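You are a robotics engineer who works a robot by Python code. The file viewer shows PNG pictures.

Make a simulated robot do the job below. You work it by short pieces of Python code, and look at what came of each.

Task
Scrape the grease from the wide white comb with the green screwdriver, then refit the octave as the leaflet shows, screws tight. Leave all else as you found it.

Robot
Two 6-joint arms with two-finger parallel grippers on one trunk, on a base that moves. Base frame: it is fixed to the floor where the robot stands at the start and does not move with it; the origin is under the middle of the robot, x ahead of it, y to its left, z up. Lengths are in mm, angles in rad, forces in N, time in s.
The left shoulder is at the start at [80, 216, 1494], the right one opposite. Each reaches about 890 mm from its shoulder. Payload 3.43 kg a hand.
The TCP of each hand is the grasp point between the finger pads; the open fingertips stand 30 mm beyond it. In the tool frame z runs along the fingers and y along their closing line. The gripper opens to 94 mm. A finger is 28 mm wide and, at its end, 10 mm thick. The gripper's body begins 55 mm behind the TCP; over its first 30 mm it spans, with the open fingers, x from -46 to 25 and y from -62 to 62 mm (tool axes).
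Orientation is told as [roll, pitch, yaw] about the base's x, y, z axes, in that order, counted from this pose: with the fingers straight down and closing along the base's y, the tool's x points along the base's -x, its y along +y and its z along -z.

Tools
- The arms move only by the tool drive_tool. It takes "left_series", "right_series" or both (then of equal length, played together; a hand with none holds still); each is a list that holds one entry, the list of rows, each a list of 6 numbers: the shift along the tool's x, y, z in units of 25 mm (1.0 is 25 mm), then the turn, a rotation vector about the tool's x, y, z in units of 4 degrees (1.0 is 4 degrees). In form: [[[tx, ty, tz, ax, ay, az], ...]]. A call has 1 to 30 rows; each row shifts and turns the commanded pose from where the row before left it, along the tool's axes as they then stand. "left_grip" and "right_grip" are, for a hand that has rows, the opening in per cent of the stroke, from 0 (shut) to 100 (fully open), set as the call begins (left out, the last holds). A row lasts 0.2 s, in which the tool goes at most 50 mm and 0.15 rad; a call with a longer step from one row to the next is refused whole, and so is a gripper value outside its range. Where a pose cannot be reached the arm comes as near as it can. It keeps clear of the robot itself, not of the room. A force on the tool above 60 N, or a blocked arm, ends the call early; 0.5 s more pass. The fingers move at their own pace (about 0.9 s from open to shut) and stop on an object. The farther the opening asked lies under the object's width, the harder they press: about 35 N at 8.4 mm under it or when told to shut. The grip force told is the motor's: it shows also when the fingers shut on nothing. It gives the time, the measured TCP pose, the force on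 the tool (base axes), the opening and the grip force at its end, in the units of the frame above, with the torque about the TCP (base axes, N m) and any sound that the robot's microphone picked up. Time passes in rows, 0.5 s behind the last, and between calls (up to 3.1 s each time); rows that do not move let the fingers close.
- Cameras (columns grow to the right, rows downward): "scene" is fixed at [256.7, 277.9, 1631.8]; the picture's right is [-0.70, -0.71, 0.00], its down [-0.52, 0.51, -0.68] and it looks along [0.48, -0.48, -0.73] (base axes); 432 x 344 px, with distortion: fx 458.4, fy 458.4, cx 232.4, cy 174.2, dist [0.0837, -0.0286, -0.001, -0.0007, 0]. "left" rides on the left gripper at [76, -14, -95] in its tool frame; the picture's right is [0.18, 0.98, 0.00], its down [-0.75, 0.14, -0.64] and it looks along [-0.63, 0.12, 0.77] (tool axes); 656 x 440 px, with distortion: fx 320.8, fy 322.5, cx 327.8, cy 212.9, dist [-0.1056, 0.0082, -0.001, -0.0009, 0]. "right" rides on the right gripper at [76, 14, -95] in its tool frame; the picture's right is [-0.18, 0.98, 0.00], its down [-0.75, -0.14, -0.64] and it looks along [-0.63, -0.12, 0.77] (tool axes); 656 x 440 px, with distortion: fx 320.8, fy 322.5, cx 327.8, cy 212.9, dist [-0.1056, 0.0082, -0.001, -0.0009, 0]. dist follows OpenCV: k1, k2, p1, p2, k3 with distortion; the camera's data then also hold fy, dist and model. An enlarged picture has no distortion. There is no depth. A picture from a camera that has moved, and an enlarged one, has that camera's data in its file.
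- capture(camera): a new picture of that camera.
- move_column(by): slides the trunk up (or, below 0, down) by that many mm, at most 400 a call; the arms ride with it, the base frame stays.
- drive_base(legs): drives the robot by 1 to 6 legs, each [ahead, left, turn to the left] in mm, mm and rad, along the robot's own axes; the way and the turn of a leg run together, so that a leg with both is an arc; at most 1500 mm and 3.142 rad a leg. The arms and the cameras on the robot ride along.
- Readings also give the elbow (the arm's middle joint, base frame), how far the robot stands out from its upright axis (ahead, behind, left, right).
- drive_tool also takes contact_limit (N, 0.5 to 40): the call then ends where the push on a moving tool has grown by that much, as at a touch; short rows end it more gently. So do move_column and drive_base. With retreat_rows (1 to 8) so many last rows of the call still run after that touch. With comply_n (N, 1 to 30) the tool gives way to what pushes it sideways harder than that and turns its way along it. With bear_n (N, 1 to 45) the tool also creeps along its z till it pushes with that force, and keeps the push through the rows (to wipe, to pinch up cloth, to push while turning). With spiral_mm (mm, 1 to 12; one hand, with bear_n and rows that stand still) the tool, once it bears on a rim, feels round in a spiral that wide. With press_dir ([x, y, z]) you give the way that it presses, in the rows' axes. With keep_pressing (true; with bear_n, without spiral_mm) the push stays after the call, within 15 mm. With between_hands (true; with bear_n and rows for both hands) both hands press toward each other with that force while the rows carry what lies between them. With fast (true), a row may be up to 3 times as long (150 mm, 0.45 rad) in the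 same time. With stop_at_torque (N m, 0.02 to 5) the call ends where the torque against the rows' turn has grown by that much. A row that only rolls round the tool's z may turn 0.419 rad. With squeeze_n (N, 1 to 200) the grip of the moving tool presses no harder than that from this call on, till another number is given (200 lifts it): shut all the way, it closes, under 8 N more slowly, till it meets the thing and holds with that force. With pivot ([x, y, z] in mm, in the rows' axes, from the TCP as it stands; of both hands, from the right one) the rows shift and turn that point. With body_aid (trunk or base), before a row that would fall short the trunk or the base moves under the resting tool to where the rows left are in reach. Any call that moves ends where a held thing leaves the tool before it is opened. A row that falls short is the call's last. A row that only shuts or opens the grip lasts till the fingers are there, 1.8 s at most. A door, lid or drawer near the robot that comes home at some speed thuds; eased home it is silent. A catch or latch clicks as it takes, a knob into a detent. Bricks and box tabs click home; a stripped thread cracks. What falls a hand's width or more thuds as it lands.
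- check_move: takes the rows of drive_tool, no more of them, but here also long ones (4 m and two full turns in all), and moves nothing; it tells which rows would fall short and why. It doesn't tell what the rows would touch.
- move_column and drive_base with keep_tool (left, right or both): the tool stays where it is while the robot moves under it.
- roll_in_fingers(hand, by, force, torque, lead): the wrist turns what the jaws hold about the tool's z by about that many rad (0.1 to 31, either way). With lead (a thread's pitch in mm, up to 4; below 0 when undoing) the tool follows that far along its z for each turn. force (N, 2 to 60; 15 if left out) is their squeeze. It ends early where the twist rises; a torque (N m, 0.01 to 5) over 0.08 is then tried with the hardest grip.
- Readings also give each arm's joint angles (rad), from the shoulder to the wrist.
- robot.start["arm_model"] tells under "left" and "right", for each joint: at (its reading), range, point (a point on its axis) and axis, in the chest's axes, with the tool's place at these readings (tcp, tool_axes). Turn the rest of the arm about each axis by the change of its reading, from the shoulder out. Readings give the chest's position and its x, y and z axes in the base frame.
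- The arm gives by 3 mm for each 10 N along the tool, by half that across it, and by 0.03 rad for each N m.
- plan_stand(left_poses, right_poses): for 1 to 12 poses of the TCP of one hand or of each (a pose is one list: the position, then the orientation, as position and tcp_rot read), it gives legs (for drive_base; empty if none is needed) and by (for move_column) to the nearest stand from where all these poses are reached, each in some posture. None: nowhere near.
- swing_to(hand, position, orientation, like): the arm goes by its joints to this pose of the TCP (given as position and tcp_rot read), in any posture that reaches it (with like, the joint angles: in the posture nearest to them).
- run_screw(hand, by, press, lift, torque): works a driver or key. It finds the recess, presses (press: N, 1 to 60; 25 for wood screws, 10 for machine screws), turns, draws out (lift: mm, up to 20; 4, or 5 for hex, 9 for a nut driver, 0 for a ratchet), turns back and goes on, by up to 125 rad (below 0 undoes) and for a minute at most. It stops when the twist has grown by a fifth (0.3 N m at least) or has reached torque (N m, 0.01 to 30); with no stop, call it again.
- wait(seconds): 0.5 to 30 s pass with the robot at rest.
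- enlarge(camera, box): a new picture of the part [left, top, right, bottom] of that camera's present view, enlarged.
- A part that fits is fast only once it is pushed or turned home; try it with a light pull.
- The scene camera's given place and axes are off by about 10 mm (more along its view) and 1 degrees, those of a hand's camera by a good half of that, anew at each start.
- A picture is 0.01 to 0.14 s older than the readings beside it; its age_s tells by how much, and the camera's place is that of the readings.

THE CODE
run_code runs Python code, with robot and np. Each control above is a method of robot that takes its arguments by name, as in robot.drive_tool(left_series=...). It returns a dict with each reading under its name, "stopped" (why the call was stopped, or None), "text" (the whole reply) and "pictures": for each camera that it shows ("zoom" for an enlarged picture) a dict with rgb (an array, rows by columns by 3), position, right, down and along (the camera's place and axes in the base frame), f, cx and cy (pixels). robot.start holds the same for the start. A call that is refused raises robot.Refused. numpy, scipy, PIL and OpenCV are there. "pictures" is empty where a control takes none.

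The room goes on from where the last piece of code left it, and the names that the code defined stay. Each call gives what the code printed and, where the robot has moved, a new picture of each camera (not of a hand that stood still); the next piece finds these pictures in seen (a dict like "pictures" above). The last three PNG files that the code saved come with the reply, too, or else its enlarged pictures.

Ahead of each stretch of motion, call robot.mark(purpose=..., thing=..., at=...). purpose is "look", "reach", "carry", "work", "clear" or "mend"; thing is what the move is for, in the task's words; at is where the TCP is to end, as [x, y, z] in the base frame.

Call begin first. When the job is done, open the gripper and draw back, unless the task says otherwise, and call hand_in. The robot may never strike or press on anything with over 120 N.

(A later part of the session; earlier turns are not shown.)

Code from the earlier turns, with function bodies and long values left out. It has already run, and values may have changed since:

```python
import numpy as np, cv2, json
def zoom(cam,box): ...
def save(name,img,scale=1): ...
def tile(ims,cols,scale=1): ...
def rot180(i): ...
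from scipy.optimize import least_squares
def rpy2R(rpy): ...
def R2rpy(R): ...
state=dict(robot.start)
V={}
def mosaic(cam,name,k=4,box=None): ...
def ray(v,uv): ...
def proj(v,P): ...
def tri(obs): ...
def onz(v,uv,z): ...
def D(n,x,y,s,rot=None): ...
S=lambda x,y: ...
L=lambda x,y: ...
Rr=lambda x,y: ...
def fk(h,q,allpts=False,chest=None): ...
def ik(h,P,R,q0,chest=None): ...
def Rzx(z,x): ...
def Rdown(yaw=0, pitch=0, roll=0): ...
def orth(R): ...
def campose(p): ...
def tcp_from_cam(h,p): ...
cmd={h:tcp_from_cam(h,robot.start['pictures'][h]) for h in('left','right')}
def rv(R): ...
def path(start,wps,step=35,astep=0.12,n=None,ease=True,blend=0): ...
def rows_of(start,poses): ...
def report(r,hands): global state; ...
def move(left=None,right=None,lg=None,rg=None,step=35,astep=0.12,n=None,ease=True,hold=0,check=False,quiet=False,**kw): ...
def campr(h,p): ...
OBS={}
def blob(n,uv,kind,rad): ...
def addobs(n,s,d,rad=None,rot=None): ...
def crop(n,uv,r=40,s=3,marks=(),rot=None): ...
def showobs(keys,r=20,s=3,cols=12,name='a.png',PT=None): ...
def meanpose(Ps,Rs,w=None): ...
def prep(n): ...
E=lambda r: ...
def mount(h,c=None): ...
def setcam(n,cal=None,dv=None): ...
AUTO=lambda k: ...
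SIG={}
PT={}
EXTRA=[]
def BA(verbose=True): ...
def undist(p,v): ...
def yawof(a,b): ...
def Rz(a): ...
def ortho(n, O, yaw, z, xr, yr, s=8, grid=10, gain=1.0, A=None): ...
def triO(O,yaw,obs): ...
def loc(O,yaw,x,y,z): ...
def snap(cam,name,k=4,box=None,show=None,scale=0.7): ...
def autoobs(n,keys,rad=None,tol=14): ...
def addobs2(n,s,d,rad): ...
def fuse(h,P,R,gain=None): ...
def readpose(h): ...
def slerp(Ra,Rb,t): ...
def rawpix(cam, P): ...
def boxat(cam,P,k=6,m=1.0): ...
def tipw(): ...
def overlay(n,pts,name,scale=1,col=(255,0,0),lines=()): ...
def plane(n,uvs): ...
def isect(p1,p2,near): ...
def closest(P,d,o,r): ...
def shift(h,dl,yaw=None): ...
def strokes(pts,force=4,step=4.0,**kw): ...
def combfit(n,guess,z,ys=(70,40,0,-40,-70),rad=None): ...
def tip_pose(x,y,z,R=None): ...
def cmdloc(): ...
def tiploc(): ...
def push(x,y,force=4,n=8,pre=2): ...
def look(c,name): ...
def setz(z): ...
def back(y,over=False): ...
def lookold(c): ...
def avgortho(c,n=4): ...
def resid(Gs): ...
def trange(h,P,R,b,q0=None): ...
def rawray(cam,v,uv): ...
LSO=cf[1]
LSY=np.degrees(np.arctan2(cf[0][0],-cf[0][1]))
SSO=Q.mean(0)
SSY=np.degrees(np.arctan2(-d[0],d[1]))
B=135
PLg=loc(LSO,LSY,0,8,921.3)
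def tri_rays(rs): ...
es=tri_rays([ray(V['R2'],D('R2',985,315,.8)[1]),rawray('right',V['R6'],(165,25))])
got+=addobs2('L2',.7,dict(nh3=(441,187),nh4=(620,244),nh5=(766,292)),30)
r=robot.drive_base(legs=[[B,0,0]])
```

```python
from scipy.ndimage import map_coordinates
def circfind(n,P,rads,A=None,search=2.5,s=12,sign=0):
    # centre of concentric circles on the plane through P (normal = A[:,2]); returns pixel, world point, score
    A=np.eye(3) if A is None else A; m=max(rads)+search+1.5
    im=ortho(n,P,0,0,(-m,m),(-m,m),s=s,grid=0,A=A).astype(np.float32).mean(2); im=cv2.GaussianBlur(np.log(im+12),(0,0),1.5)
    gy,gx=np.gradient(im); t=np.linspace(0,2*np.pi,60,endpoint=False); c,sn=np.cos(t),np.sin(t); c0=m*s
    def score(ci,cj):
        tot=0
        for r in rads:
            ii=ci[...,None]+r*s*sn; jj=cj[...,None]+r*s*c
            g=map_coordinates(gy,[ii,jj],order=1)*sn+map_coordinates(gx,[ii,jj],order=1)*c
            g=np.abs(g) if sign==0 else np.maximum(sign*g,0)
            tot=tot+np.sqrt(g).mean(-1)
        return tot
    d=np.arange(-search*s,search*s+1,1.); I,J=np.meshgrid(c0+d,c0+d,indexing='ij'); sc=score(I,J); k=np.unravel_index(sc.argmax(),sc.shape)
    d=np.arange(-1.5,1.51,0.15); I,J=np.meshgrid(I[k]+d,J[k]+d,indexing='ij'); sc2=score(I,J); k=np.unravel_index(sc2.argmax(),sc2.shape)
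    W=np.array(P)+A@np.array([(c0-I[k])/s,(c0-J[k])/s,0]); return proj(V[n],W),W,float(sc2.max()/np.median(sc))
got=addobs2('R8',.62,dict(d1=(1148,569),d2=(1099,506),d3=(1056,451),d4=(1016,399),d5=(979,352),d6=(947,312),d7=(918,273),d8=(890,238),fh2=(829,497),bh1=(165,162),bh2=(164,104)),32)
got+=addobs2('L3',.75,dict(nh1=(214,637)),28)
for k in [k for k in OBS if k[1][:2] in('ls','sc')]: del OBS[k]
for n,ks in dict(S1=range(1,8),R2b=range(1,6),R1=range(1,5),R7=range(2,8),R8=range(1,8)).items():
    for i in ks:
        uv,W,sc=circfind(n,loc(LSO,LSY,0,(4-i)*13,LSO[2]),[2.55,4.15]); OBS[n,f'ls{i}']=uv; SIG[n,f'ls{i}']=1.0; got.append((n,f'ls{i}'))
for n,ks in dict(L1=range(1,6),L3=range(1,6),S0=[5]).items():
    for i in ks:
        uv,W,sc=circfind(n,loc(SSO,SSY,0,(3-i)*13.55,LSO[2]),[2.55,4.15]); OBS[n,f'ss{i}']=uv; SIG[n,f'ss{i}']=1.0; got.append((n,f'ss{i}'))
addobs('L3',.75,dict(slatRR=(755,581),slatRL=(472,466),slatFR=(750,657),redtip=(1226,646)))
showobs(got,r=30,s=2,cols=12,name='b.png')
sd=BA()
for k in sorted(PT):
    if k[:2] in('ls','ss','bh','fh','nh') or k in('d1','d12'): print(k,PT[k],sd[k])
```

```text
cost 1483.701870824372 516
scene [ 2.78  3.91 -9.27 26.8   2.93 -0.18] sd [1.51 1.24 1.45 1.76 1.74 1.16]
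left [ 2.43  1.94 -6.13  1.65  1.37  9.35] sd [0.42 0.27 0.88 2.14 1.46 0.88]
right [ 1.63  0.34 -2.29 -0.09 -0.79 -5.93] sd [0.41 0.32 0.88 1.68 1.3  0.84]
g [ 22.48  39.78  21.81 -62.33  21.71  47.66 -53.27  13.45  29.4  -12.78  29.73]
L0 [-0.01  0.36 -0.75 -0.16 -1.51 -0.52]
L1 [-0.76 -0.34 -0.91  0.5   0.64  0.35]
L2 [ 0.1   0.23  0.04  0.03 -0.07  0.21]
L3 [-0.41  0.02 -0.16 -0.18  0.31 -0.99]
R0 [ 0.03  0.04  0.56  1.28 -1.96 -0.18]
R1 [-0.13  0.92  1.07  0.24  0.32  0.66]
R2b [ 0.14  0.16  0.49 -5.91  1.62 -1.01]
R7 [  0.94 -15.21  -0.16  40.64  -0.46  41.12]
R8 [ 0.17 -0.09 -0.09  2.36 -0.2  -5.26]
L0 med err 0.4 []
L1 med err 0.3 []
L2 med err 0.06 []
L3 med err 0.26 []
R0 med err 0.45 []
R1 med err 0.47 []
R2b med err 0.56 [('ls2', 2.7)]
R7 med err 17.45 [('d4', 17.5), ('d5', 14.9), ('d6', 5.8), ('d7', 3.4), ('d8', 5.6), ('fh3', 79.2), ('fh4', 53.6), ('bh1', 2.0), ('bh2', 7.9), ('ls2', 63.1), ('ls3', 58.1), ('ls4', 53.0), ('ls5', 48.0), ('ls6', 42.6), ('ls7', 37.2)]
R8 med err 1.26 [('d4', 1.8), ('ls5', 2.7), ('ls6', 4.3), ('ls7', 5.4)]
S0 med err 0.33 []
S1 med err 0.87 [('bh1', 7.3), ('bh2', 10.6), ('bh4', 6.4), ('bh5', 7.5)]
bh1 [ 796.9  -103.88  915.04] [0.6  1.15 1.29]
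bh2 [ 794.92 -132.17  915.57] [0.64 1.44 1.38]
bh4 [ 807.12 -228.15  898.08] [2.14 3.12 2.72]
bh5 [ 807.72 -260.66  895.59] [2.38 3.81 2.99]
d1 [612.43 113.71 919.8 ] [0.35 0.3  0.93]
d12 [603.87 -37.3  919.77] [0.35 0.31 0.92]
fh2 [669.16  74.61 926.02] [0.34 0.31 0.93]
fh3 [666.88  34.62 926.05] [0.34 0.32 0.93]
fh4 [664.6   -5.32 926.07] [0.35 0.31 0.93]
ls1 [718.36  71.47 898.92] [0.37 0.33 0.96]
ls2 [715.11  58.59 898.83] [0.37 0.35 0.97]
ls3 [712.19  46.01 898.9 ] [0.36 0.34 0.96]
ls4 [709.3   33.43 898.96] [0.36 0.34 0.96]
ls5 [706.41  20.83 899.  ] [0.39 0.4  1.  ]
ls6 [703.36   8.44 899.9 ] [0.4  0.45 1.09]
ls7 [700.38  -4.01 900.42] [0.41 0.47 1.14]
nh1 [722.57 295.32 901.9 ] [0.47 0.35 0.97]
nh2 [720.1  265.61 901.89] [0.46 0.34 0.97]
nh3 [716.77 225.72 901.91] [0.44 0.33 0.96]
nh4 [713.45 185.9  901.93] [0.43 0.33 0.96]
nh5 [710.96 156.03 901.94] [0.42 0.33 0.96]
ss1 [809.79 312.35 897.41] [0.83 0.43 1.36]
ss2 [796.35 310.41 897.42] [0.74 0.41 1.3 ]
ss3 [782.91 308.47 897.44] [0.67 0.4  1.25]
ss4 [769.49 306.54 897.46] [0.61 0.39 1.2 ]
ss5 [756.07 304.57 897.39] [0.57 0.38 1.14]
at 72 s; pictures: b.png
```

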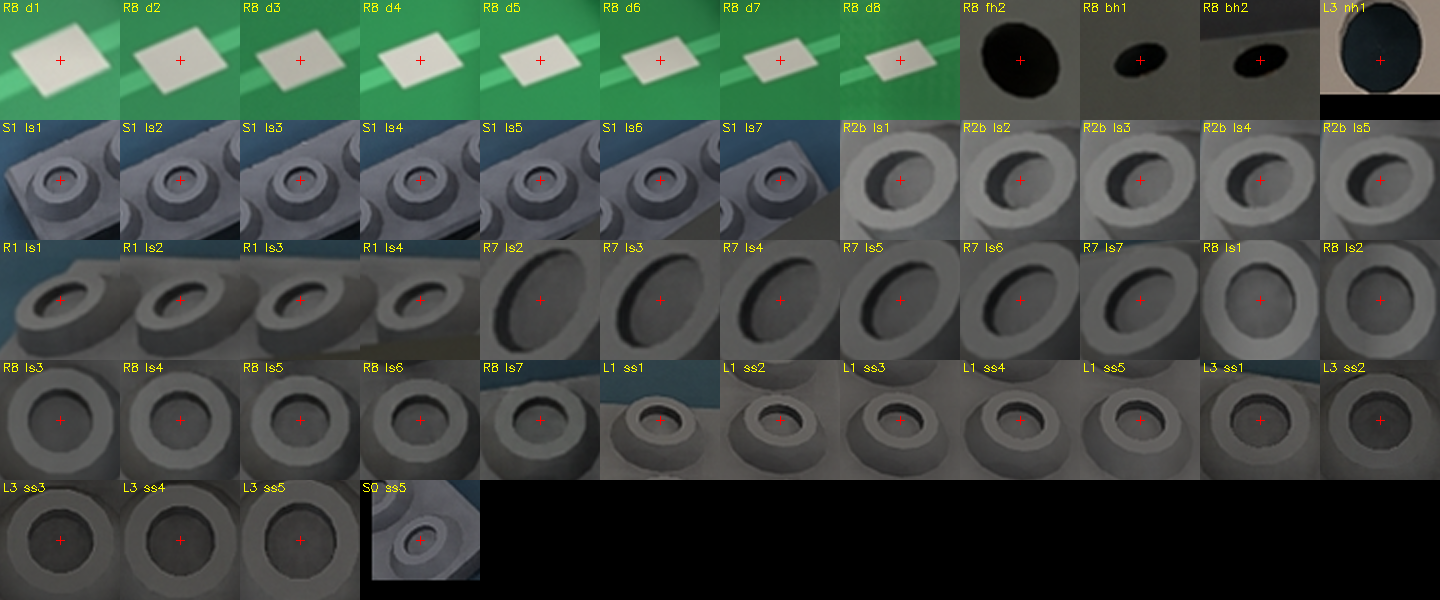

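```python
for i in range(4,9): OBS['R7',f'd{i-1}']=OBS.pop(('R7',f'd{i}'))
del OBS['L3','nh1']
for n in V:
    if 'hand0' in V[n]: V[n]['hand']=V[n]['hand0']
EXTRA.append(lambda d,cal:[(d['ss3'][2]-d['ls4'][2])/0.2])
sd=BA()
for k in sorted(PT):
    if k[:2] in('ls','ss','bh','fh','nh') or k in('d1','d12'): print(k,PT[k],sd.get(k))
```

```text
cost 25.76583279864095 512
scene [ 3.79  2.17 -4.6  22.62  3.31 -0.92] sd [1.32 1.1  1.31 1.5  1.52 1.03]
left [ 3.49  1.85 -7.1   0.32  1.95  8.91] sd [0.38 0.26 0.88 1.82 1.41 0.86]
right [ 2.8   0.42 -3.08 -4.42 -0.79 -5.3 ] sd [0.36 0.3  0.89 1.2  1.1  0.79]
g [ 23.39  39.86  21.86 -63.3   22.64  47.71 -54.27  13.82  29.03 -12.58  29.21]
L0 [-0.03 -0.29 -0.26  0.37 -0.25 -0.63]
L1 [-0.33 -0.34 -0.55  0.35  0.33 -0.49]
L2 [ 0.28  0.26  0.21 -0.01 -0.24  0.24]
L3 [-0.38  0.08  0.12 -0.14  0.21  0.19]
R0 [ 0.11 -0.08  0.07  0.17 -0.44 -0.18]
R1 [-0.28  0.54  0.37  0.72  0.43  0.27]
R2b [-0.41 -0.47  0.24 -0.    0.06  0.29]
R7 [ 0.86  0.63 -0.89  0.1  -0.21 -0.03]
R8 [ 0.31 -0.28  0.51 -0.02  0.35 -0.79]
L0 med err 0.1 []
L1 med err 0.13 []
L2 med err 0.06 []
L3 med err 0.13 []
R0 med err 0.16 []
R1 med err 0.1 []
R2b med err 0.08 []
R7 med err 0.09 []
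R8 med err 0.1 []
S0 med err 0.15 []
S1 med err 0.15 []
bh1 [ 798.77 -108.53  913.67] [0.47 0.56 1.05]
bh2 [ 797.06 -138.63  913.63] [0.49 0.63 1.06]
bh4 [ 792.5  -218.52  913.6 ] [0.79 1.17 1.27]
bh5 [ 790.69 -248.31  913.7 ] [0.78 1.2  1.28]
d1 [611.98 113.35 920.8 ] [0.34 0.28 0.93]
d12 [603.22 -37.97 920.82] [0.34 0.29 0.92]
fh2 [668.9   74.27 926.81] [0.33 0.29 0.93]
fh3 [666.58  34.32 926.8 ] [0.33 0.29 0.93]
fh4 [664.27  -5.62 926.8 ] [0.33 0.29 0.93]
ls1 [718.24  71.2  899.65] [0.35 0.31 0.96]
ls2 [715.25  58.56 899.64] [0.35 0.31 0.96]
ls3 [712.26  45.9  899.62] [0.35 0.31 0.95]
ls4 [709.28  33.23 899.6 ] [0.35 0.31 0.95]
ls5 [706.28  20.58 899.61] [0.36 0.34 0.97]
ls6 [703.28   7.93 899.61] [0.36 0.36 1.  ]
ls7 [700.28  -4.73 899.62] [0.36 0.37 1.01]
nh1 [722.57 295.32 901.9 ] None
nh2 [719.72 265.55 903.  ] [0.46 0.32 0.97]
nh3 [716.39 225.65 902.99] [0.43 0.32 0.96]
nh4 [713.07 185.78 902.99] [0.42 0.32 0.97]
nh5 [710.56 155.9  903.01] [0.41 0.32 0.96]
ss1 [808.73 312.33 899.34] [0.83 0.41 1.29]
ss2 [795.35 310.38 899.29] [0.75 0.4  1.25]
ss3 [781.81 308.41 899.57] [0.54 0.39 0.97]
ss4 [768.59 306.49 899.24] [0.63 0.38 1.17]
ss5 [755.19 304.53 899.18] [0.59 0.36 1.14]
at 72 s; pictures: none, as the robot has not moved
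```

```python
def linefit(keys):
    Q=np.array([PT[k] for k in keys]); cf=np.polyfit(np.arange(len(keys))-(len(keys)-1)/2,Q,1); return cf[1],np.degrees(np.arctan2(cf[0][0],-cf[0][1]))
LSO,LSY=linefit([f'ls{i}' for i in range(1,8)]); SSO,SSY=linefit([f'ss{i}' for i in range(1,6)]); print(LSO,LSY,SSO,SSY)
FY=yawof('d1','d12'); FO=PT['fh3'].copy(); ZP=PT['d1'][2]; print(FY,FO,ZP)
fuse('right',*V['R8']['hand'],gain=0.8); fuse('left',*V['L3']['hand'],gain=0.7); NK={'left':3,'right':3}
RL=Rdown(LSY-90); RS=Rdown(SSY+90)
PLg=loc(LSO,LSY,0,8,922.2); PSg=np.r_[SSO[:2],922.2]
wr=[(PLg+[0,0,55],RL),(PLg,RL)]; wl=[(PSg+[0,0,45],RS),(PSg,RS)]
move(left=wl,right=wr,check=True,step=14)
r=move(left=wl,right=wr,lg=27,rg=26,step=12)
```

```text
[709.27  33.24 899.62] -13.305067977133849 [781.94 308.43 899.32] -81.71521301270698
-3.31288740518373 [666.58  34.32 926.8 ] 920.7966324098875
8 rows: every row is in reach
  > left joints allow a turn about the tool's z of: [2.967, -2.967]
  > right joints allow a turn about the tool's z of: [0.698, -5.236]
left t=74.1 pos [782.9 308.6 922.5] d_cmd [0.96 0.17 0.3 ] drot [-0.26  0.19  0.14] F [1.2, 0.6, 0.7] M [-0.01, 0.01, 0.02] gap 25.9 grip 0.0 q [0.164, 0.827, 0.0, 0.379, 0.003, -1.208, -0.016] chest z 1494.0
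right t=74.1 pos [712.8  42.3 921.2] d_cmd [ 1.69  1.28 -1.  ] drot [-0.01 -0.06  0.34] F [0.3, -0.2, 0.9] M [0.02, 0.0, 0.01] gap 24.6 grip 0.2 q [-0.478, 0.689, 0.0, 0.644, -0.002, -1.332, 2.278] chest z 1494.0
at 74 s; pictures: scene, right, left
```

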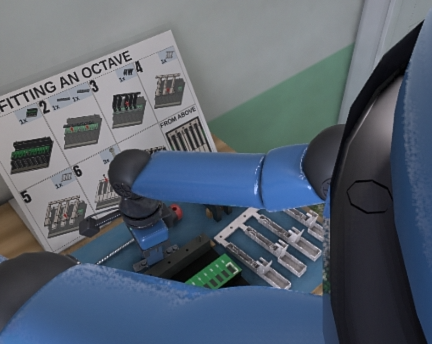

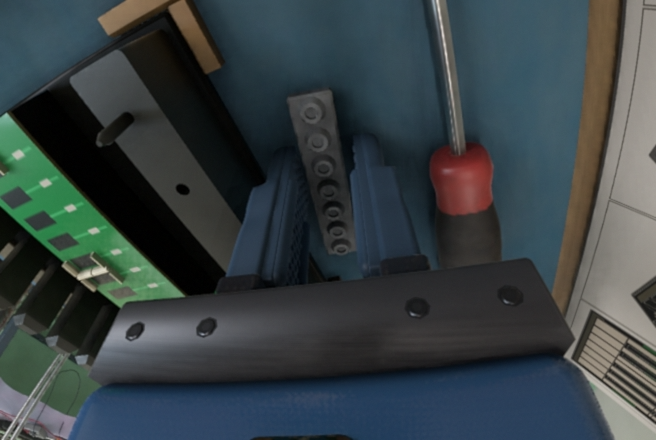

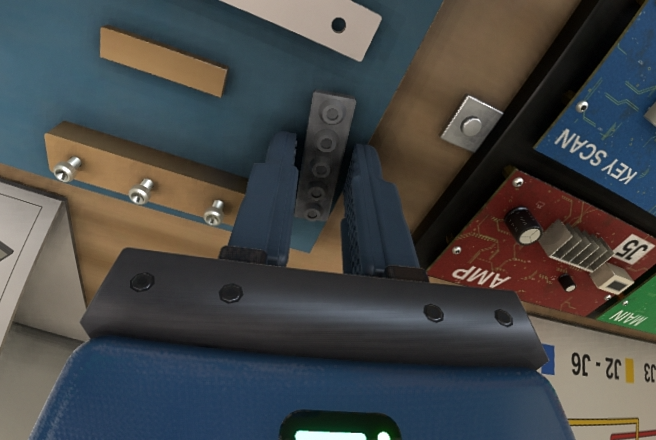

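```python
r=move(left=[cmd['left']],right=[cmd['right']],n=1,lg=0,rg=0,squeeze_n=15)
v=snap('right','R9',5,[260,70,390,270])
v=snap('left','L4',5,[270,75,400,240])
v=snap('left','L4b',5,[30,110,250,240],'c.png',1)
def domefit(n,h,ndome,pitch,x0,z0=22.8):
    # pose of a held strip in the tool frame from its dome rings
    v=V[n]; mp,mr=mount(h); vt=dict(v,position=mp,R=mr); V['tmp']=vt; A=np.diag([1.,-1,-1]); uvs=[];xs=[]
    for i in range(ndome):
        x=((ndome-1)/2-i)*pitch; uv,W,sc=circfind('tmp',np.array([x0+x,0,z0]),[2.55,4.15],A=A,search=3.5); uvs.append(uv); xs.append(x)
    uvs=np.array(uvs); xs=np.array(xs)
    def model(p): return np.c_[p[0]+xs,p[1]+xs*p[3],p[2]+xs*p[4]]
    s=least_squares(lambda p:np.r_[(proj(vt,model(p))-uvs).ravel(),p[4]/0.02],[x0,0,z0,0,0],loss='soft_l1'); del V['tmp']
    print(n,'centre in tool',s.x[:3],'yaw',np.degrees(s.x[3]).round(2),'pitch',np.degrees(s.x[4]).round(2),'res',np.abs(s.fun).max().round(2))
    return s.x,uvs
xr,ur=domefit('R9','right',7,13.0,-8); xl,ul=domefit('L4','left',5,13.55,0)
def marks(n,uvs):
    im=V[n]['rgb'].copy()
    for u in uvs: cv2.drawMarker(im,(int(round(u[0])),int(round(u[1]))),(255,0,0),cv2.MARKER_CROSS,9,1)
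    return rot180(im)
save('a.png',tile([marks('R9',ur),marks('L4',ul)],2))
```

```text
> left joints allow a turn about the tool's z of: [2.967, -2.967]
  > right joints allow a turn about the tool's z of: [0.698, -5.236]
left t=75.1 pos [782.8 308.4 922.1] d_cmd [ 0.86 -0.03 -0.1 ] drot [-0.26  0.19  0.14] F [-0.7, -0.8, -0.6] M [-0.01, -0.02, -0.01] gap 17.2 grip 12.0 q [0.164, 0.826, 0.0, 0.379, 0.003, -1.208, -0.016] chest z 1493.9
right t=75.1 pos [710.7  40.8 921.7] d_cmd [-0.41 -0.22 -0.5 ] drot [0.01 0.06 0.17] F [-0.7, -0.1, 1.2] M [0.03, 0.02, 0.04] gap 17.5 grip 12.4 q [-0.478, 0.686, 0.0, 0.651, 0.0, -1.337, 2.278] chest z 1493.9
right cam-cmd [ 1.31  0.38 -0.86] [-0.07 -0.08  0.16] | read-cmd [-0.41 -0.22 -0.5 ] [0.01 0.06 0.17] | fk-cmd [1.88 0.16 0.35] [-0.01 -0.01  0.17]
left cam-cmd [-0.24  1.13  1.14] [-0.19  0.06  0.36] | read-cmd [ 0.86 -0.03 -0.1 ] [-0.26  0.19  0.14] | fk-cmd [1.79 0.52 0.54] [-0.18  0.12  0.26]
left cam-cmd [-0.24  1.13  1.14] [-0.19  0.06  0.36] | read-cmd [ 0.86 -0.03 -0.1 ] [-0.26  0.19  0.14] | fk-cmd [1.79 0.52 0.54] [-0.18  0.12  0.26]
R9 centre in tool [-8.3   0.23 21.87] yaw 0.06 pitch -0.15 res 0.16
L4 centre in tool [ 1.31 -0.04 22.64] yaw 0.0 pitch 0.04 res 0.14
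at 75 s; pictures: scene, right, left, c.png, a.png
```

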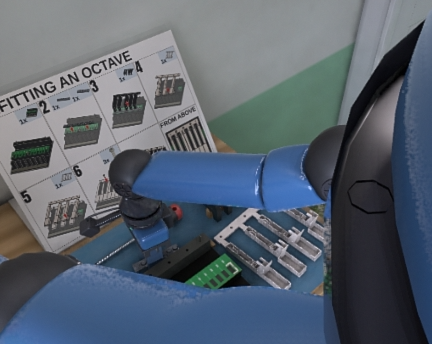

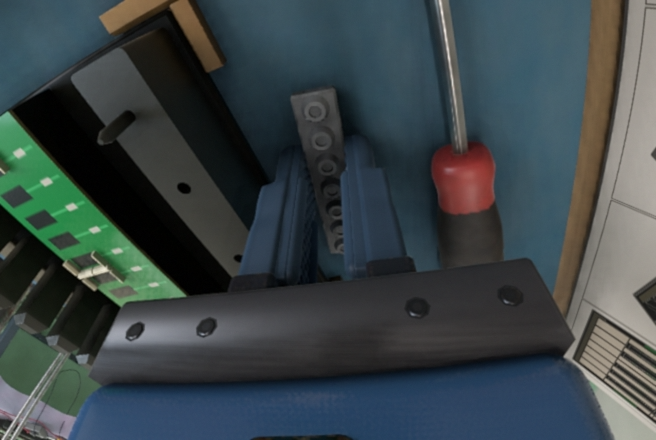

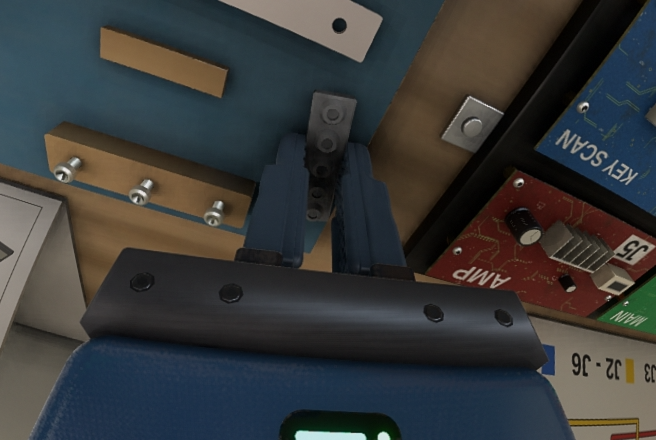

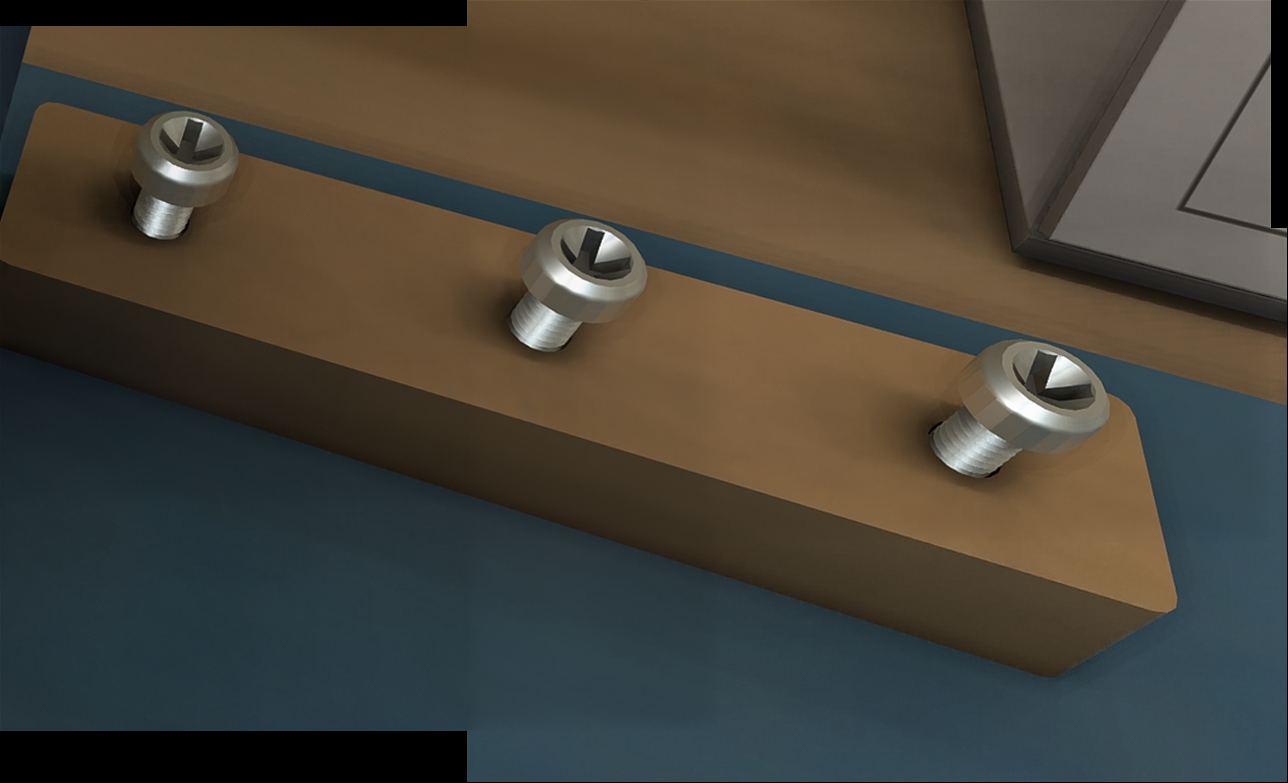

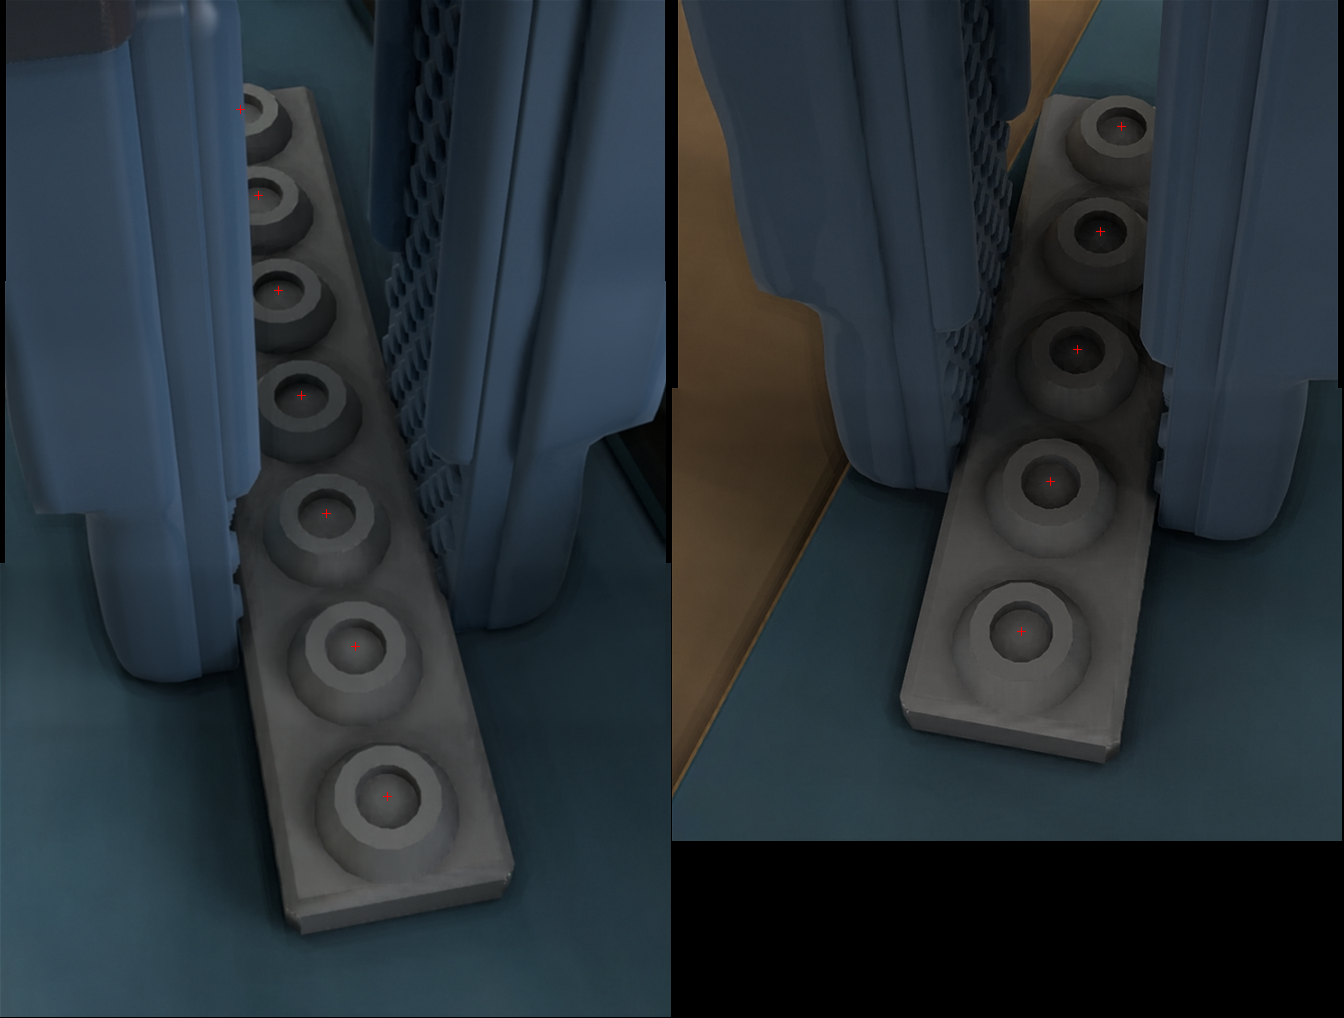

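```python
def F(x,y,z): return loc(FO,FY,x,y,z)
RLp=Rdown(FY-90); RSp=Rdown(FY+90)
ZD=ZP+9.3
PLp=F(-81.4,-35.55,ZD)-RLp@xr[:3]; PSp=F(-81.4,47.5,ZD)-RSp@xl[:3]; print(PLp,PSp)
wr=[(PLg+[0,0,66],RL),(np.r_[PLp[:2]+[25,5],988],slerp(RL,RLp,.9)),(PLp+[0,0,22],RLp),(PLp+[0,0,8],RLp)]
wl=[(PSg+[0,0,55],RS),([690,300,1000],Rdown(40))]
move(left=wl,right=wr,check=True,step=22)
robot.mark(purpose='carry',thing='long contact strip to its seat on the board',at=[float(x) for x in PLp])
r=move(left=wl,right=wr,step=22)
v=snap('right','R10',4,[230,0,656,280],'a.png',0.7)
```

```text
[583.51  11.83 951.97] [588.09  87.76 952.73]
12 rows: every row is in reach
  > left joints allow a turn about the tool's z of: [3.491, -2.443]
  > right joints allow a turn about the tool's z of: [0.698, -5.061]
left t=78.0 pos [692.7 299.8 999.5] d_cmd [ 2.7 -0.2 -0.5] drot [ 0.02 -0.21  0.11] F [-0.1, 0.4, -0.3] M [-0.01, -0.02, 0.0] gap 17.2 grip 12.6 q [0.175, 0.367, 0.0, 1.433, 0.002, -1.798, 0.525] chest z 1494.0
right t=78.0 pos [586.1  11.9 960.2] d_cmd [2.59 0.07 0.23] drot [ 0.06 -0.   -0.02] F [-0.5, 0.8, 0.1] M [-0.01, -0.03, 0.0] gap 17.1 grip 13.6 q [-0.552, 0.215, 0.0, 1.525, 0.0, -1.74, 2.18] chest z 1494.0
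right cam-cmd [ 0.76 -1.18  0.3 ] [-0.05 -0.01  0.03] | read-cmd [2.59 0.07 0.23] [ 0.06 -0.   -0.02] | fk-cmd [ 2.43 -0.43  0.09] [-0.01 -0.02  0.03]
at 78 s; pictures: scene, right, left, a.png
```

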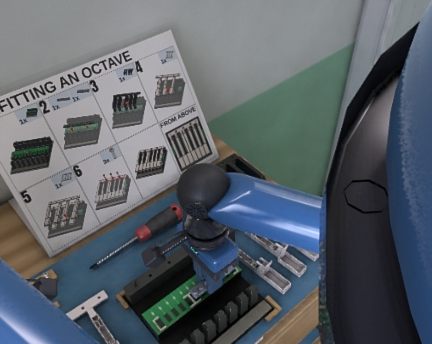

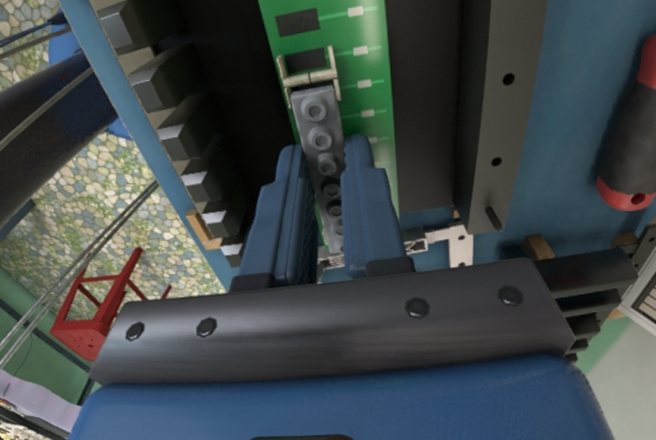

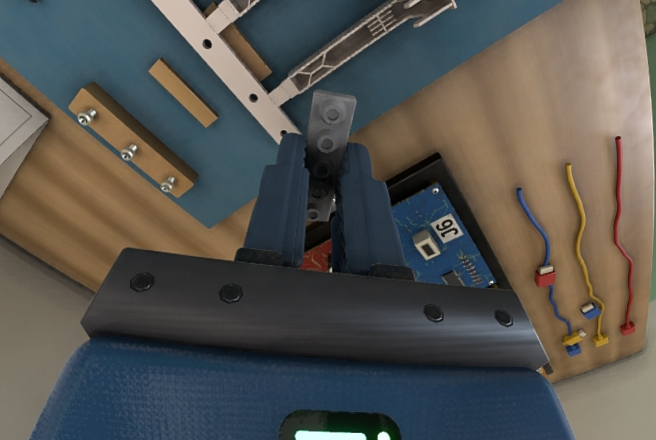

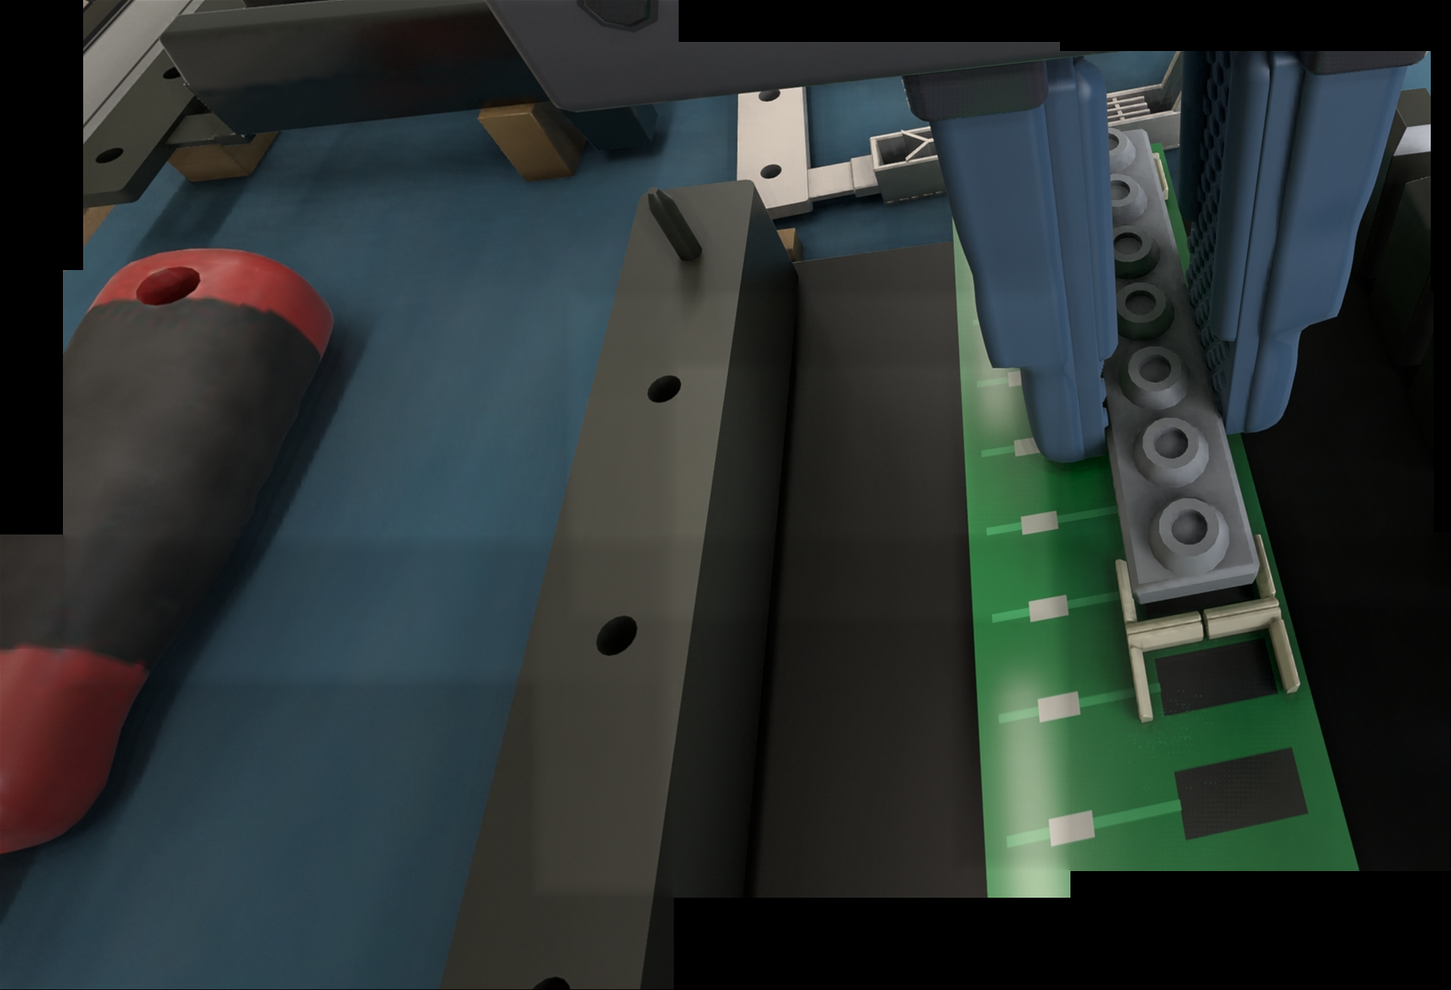

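```python
def pnp(n,obs,prior=(0.8,2.)):
    v=V[n]; P=np.array([PT[k] for k in obs]); uv=np.array(list(obs.values()))
    def f(d):
        setcam(n,None,d); return np.r_[(proj(v,P)-uv).ravel()/0.4,d[:3]/prior[0],d[3:]/prior[1]]
    s=least_squares(f,np.zeros(6),loss='soft_l1',f_scale=2); f(s.x); h=v['cam']
    print(n,'pnp res',dict(zip(obs,np.linalg.norm(proj(v,P)-uv,axis=-1).round(1).tolist())),'hand-cmd',v['hand'][0]-cmd[h][0],np.degrees(rv(v['hand'][1]@cmd[h][1].T)))
    return v['hand']
def feat(n,k,uv=None):
    v=V[n]; dist=(PT[k]-v['position'])@v['R'][:,2]; rad=int(np.clip(v['f']/dist*5.2,12,70))
    if k[0]=='d':
        uv=proj(v,PT[k]) if uv is None else uv
        u=blob(n,uv,'white',rad); return blob(n,u,'white',rad)
    r=2.5 if k[:2]=='fh' else (2.5 if k[2] in'15' else 2.8)
    return circfind(n,PT[k],[r],search=3,sign=1)[0]
def locate(n,keys):
    obs={k:feat(n,k) for k in keys}; pnp(n,obs); obs={k:feat(n,k) for k in keys}
    return pnp(n,obs)
def inframe(P): return Rz(-FY)@(np.array(P)-[FO[0],FO[1],0])
hp=locate('R10',['d4','d5','d6','d7','fh3','fh4'])
xr,ur=domefit('R10','right',7,13.0,-8.3,21.9)
print('strip centre in frame',inframe(hp[0]+hp[1]@xr[:3]),'axis',Rz(-FY)@hp[1]@[1,xr[3],xr[4]]*100)
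save('a.png',ortho('R10',FO,FY,ZP,(-98,-62),(-10,40),s=20,grid=2))
```

```text
R10 pnp res {'d4': 0.5, 'd5': 0.2, 'd6': 0.6, 'd7': 0.1, 'fh3': 0.4, 'fh4': 0.3} hand-cmd [ 1.18 -0.39 -0.3 ] [ 0.1  -0.04  0.16]
R10 pnp res {'d4': 4.0, 'd5': 0.3, 'd6': 0.8, 'd7': 0.2, 'fh3': 0.7, 'fh4': 0.4} hand-cmd [ 1.13 -0.46 -0.44] [ 0.09 -0.13  0.21]
R10 centre in tool [-8.38  0.22 22.05] yaw -0.02 pitch -0.0 res 0.3
strip centre in frame [-80.17 -35.99 937.46] axis [ -0.4  100.     0.18]
at 78 s; pictures: a.png
```

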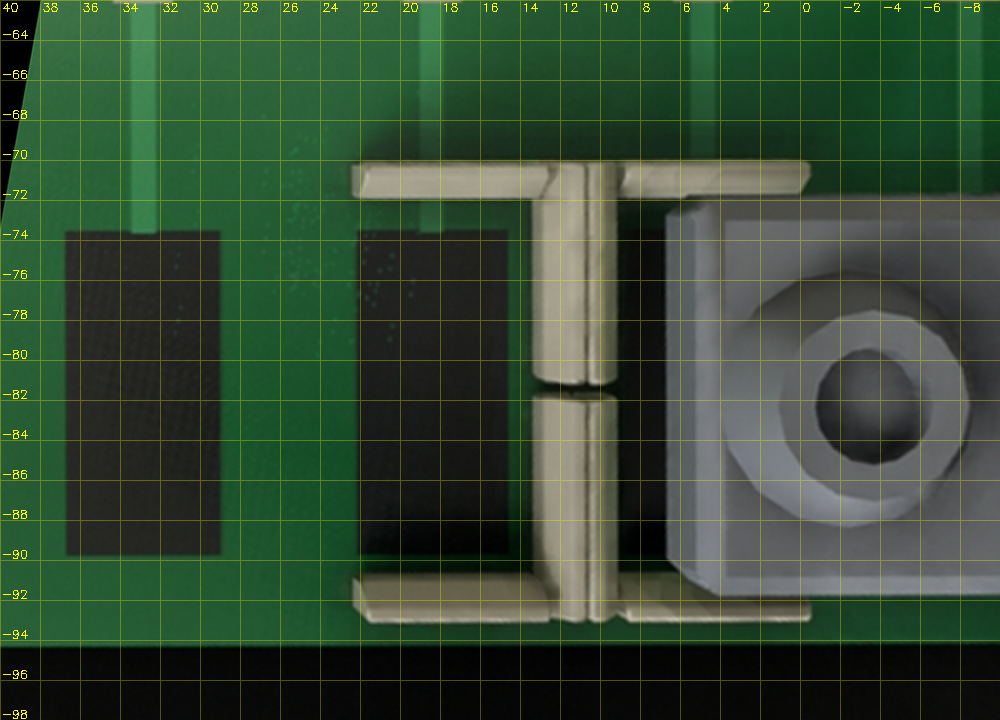

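```python
cmd['right']=hp; NK['right']=3
PLp=F(-81.4,-35.55,ZD)-RLp@xr[:3]
def guarded(h,wps,limit=3,rowmm=1.0,**kw):
    poses=path(cmd[h],wps,step=rowmm,astep=0.01,ease=False)
    r=robot.drive_tool(**{h+'_series':[rows_of(cmd[h],poses)]},contact_limit=limit,**kw)
    if r['stopped']:
        P=np.array(r[h+'_position']); pts=np.array([cmd[h][0]]+[p for p,_ in poses]); dense=np.concatenate([np.linspace(pts[i],pts[i+1],10) for i in range(len(poses))])
        k=np.argmin(np.linalg.norm(dense-P,axis=1)); cmd[h]=(dense[k],poses[min(k//10,len(poses)-1)][1])
    else: cmd[h]=poses[-1]
    report(r,[h]); return r
r=guarded('right',[(PLp+[0,0,5.5],RLp),(PLp+[0,0,-2],RLp)],3,1.1)
v=snap('right','R11',5,[260,20,520,270],'a.png',0.8)
hp=locate('R11',['d4','d5','d6','d7','fh3','fh4'])
xr2,ur=domefit('R11','right',7,13.0,-8.3,21.9)
print('strip centre in frame',inframe(hp[0]+hp[1]@xr2[:3]),'axis',Rz(-FY)@hp[1]@[1,xr2[3],xr2[4]]*100)
```

```text
STOPPED: stopped in row 8 (right hand): the force on the tool changed by as much as was asked; the commanded pose now lies on the row's line, as far along as the tool got
  > right joints allow a turn about the tool's z of: [0.698, -5.061]
  > stopped in row 8 (right hand): the force on the tool changed by as much as was asked; the commanded pose now lies on the row's line, as far along as the tool got
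right t=80.0 pos [584.   11.  955.3] d_cmd [ 0.48 -0.92 -0.03] drot [ 0.06 -0.   -0.02] F [-1.2, -1.9, -1.0] M [-0.02, 0.01, -0.01] gap 17.1 grip 13.5 q [-0.553, 0.213, 0.0, 1.51, 0.0, -1.723, 2.182] chest z 1493.9
right cam-cmd [ 1.2  -0.42 -1.83] [-0.07  0.02  0.09] | read-cmd [ 0.48 -0.92 -0.03] [ 0.06 -0.   -0.02] | fk-cmd [ 1.41 -0.68 -1.03] [-0.01 -0.02 -0.03]
R11 pnp res {'d4': 11.9, 'd5': 38.9, 'd6': 0.2, 'd7': 0.3, 'fh3': 0.2, 'fh4': 0.2} hand-cmd [ 0.27 -0.01 -1.32] [0.08 0.18 0.02]
R11 pnp res {'d4': 1.3, 'd5': 7.3, 'd6': 0.3, 'd7': 0.2, 'fh3': 0.1, 'fh4': 0.1} hand-cmd [ 0.26 -0.01 -1.33] [0.07 0.16 0.04]
R11 centre in tool [-8.34  0.23 21.99] yaw -0.02 pitch -0.05 res 0.2
strip centre in frame [-81.19 -35.49 931.99] axis [ -0.1  100.     0.19]
at 80 s; pictures: scene, right, a.png
```

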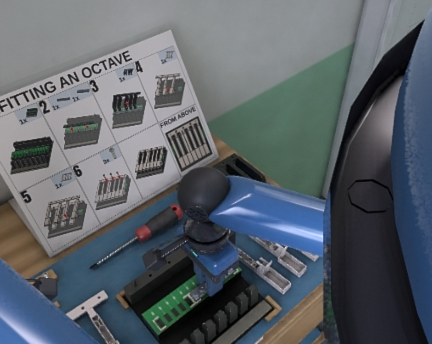

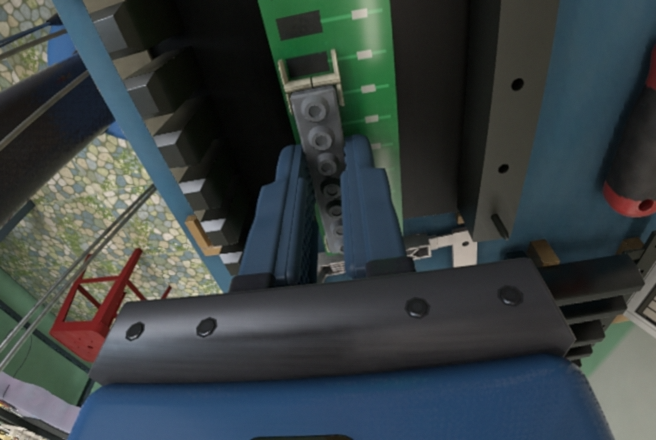

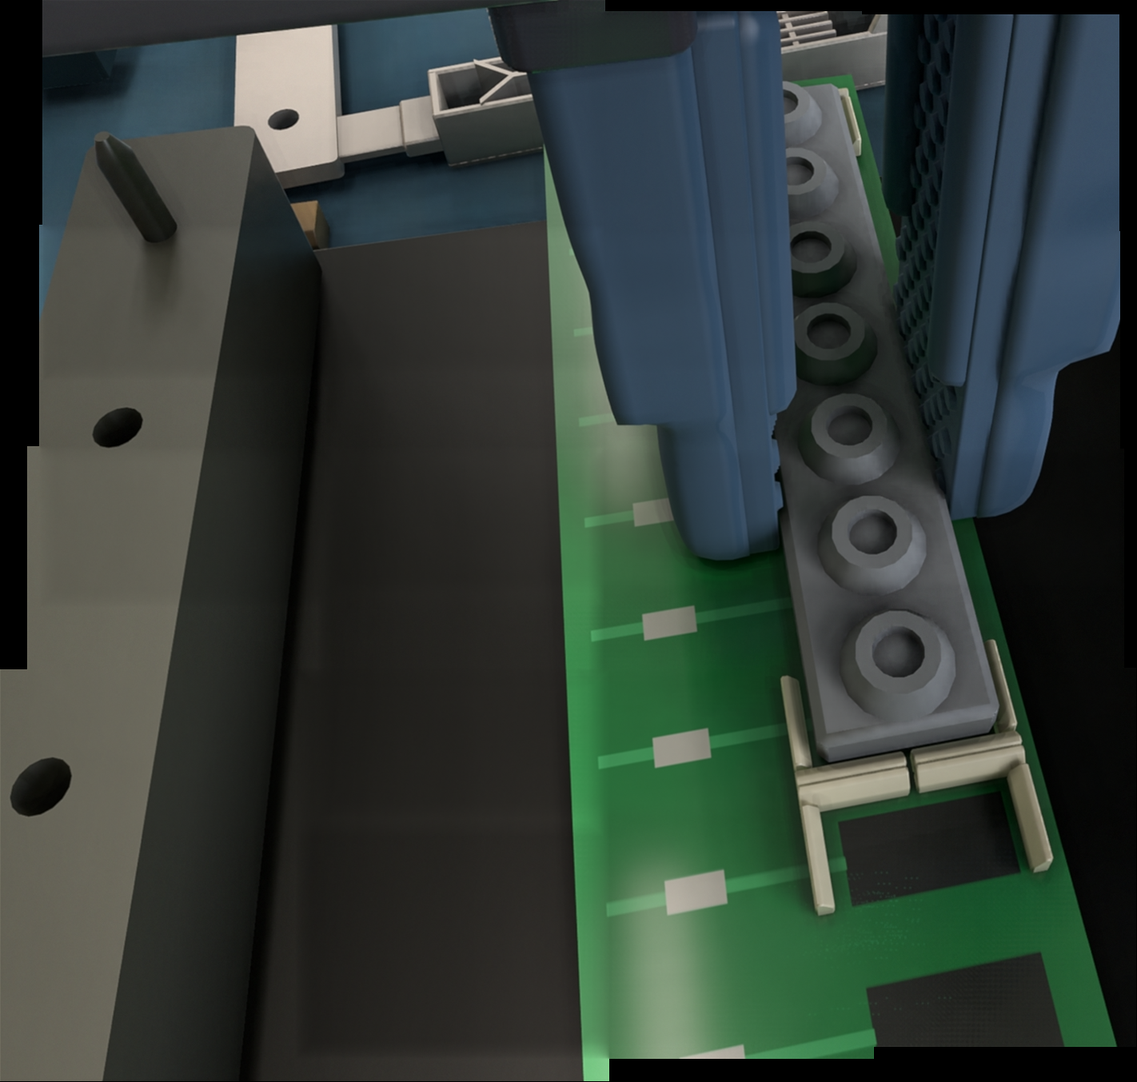

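```python
cmd['right']=hp
r=move(right=[shift('right',[-0.15,0,-1.0])],n=2,ease=False,hold=4,bear_n=4)
v=snap('right','R11',5,[260,20,520,270],'a.png',0.8)
hp=locate('R11',['d6','d7','fh3','fh4'])
xr2,ur=domefit('R11','right',7,13.0,-8.3,21.9)
print('strip centre in frame',inframe(hp[0]+hp[1]@xr2[:3]),'axis',Rz(-FY)@hp[1]@[1,xr2[3],xr2[4]]*100)
```

```text
> right joints allow a turn about the tool's z of: [0.698, -5.061]
  > heard: snap
right t=81.4 pos [583.7  10.8 952.2] d_cmd [ 0.07 -1.11 -0.8 ] drot [-0.13 -0.27 -0.06] F [1.4, -2.5, 4.9] M [-0.11, 0.0, 0.01] gap 17.1 grip 13.7 q [-0.555, 0.213, 0.0, 1.503, -0.002, -1.716, 2.182] chest z 1493.2
right cam-cmd [ 0.33 -0.16 -0.69] [-0.24 -0.21  0.  ] | read-cmd [ 0.07 -1.11 -0.8 ] [-0.13 -0.27 -0.06] | fk-cmd [ 0.02 -1.05 -1.63] [-0.17 -0.24  0.03]
R11 pnp res {'d6': 0.2, 'd7': 0.2, 'fh3': 0.3, 'fh4': 0.3} hand-cmd [ 0.21 -0.47 -0.99] [-0.09 -0.13 -0.  ]
R11 pnp res {'d6': 0.2, 'd7': 0.2, 'fh3': 0.3, 'fh4': 0.3} hand-cmd [ 0.22 -0.47 -1.02] [-0.09 -0.12  0.  ]
R11 centre in tool [-8.33  0.25 21.98] yaw -0.01 pitch -0.07 res 0.2
strip centre in frame [-81.03 -35.97 930.  ] axis [ -0.09 100.     0.08]
at 81 s; pictures: scene, a.png
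```

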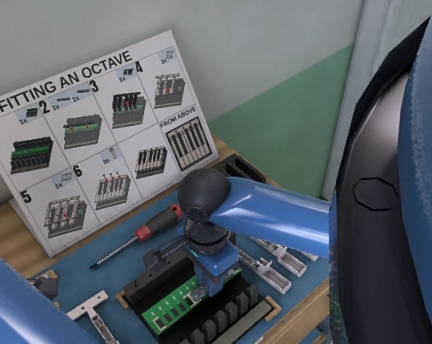

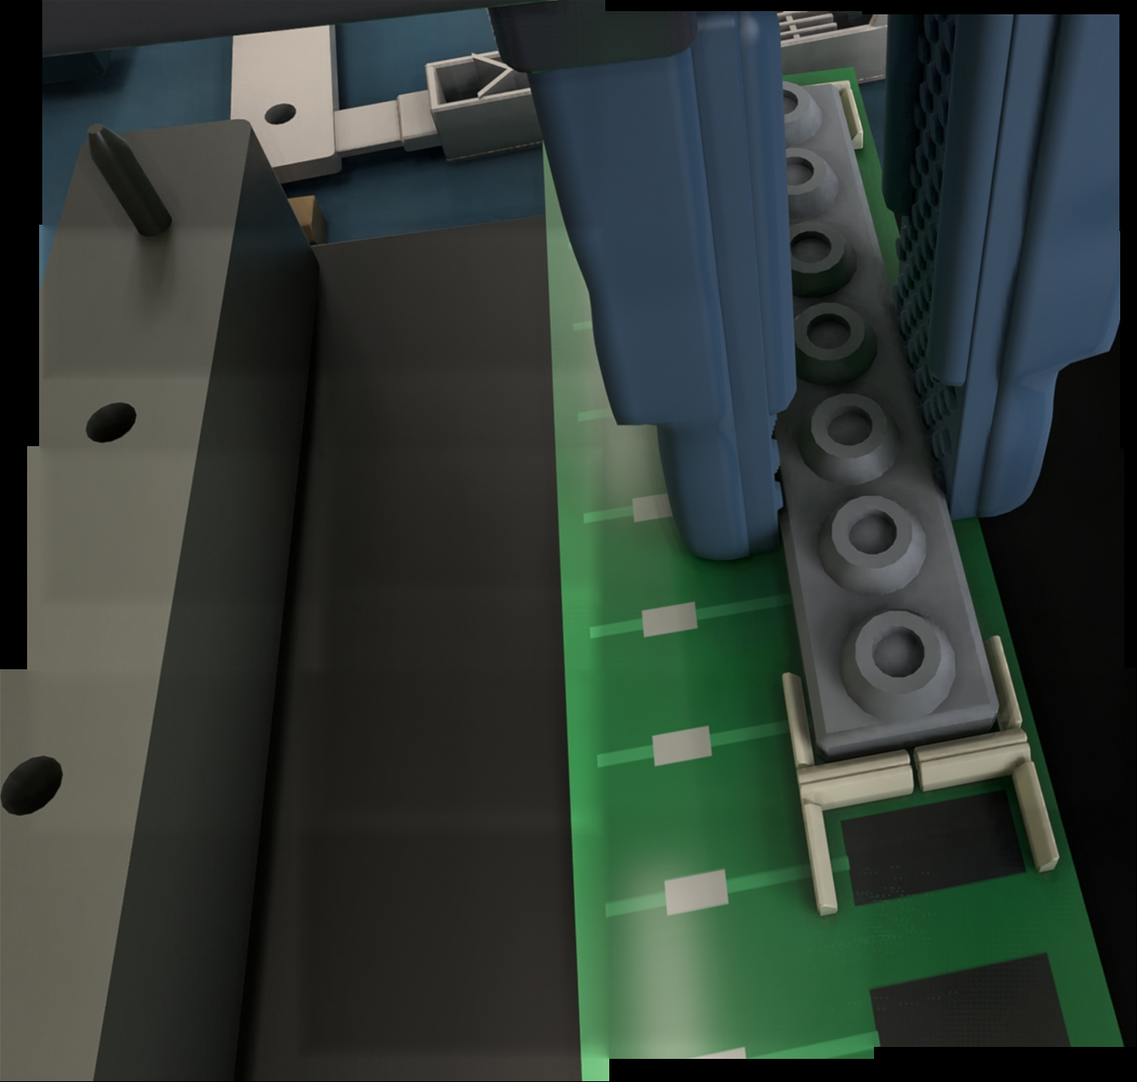

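```python
KO=(PT['bh1']+PT['bh5']+PT['bh2']+PT['bh4'])/4; KYaw=yawof('bh1','bh5'); print(KO,KYaw)
A=Rz(KYaw)@np.array([[0,0,1],[1,0,0],[0,1,0.]]).T   # picture up=z, left=+x, plane normal=y
save('a.png',np.vstack([ortho(n,KO,0,66.9,(-30,35),(-125,20),s=9,grid=5,A=A,gain=2) for n in('R7','S1')]))
save('b.png',np.vstack([ortho(n,KO,KYaw,938,(-115,-15),(-80,80),s=6,grid=10,gain=2) for n in('S1','R1')]))
```

```text
[ 794.76 -178.5   913.65] -3.306483516569529
at 81 s; pictures: a.png, b.png
```

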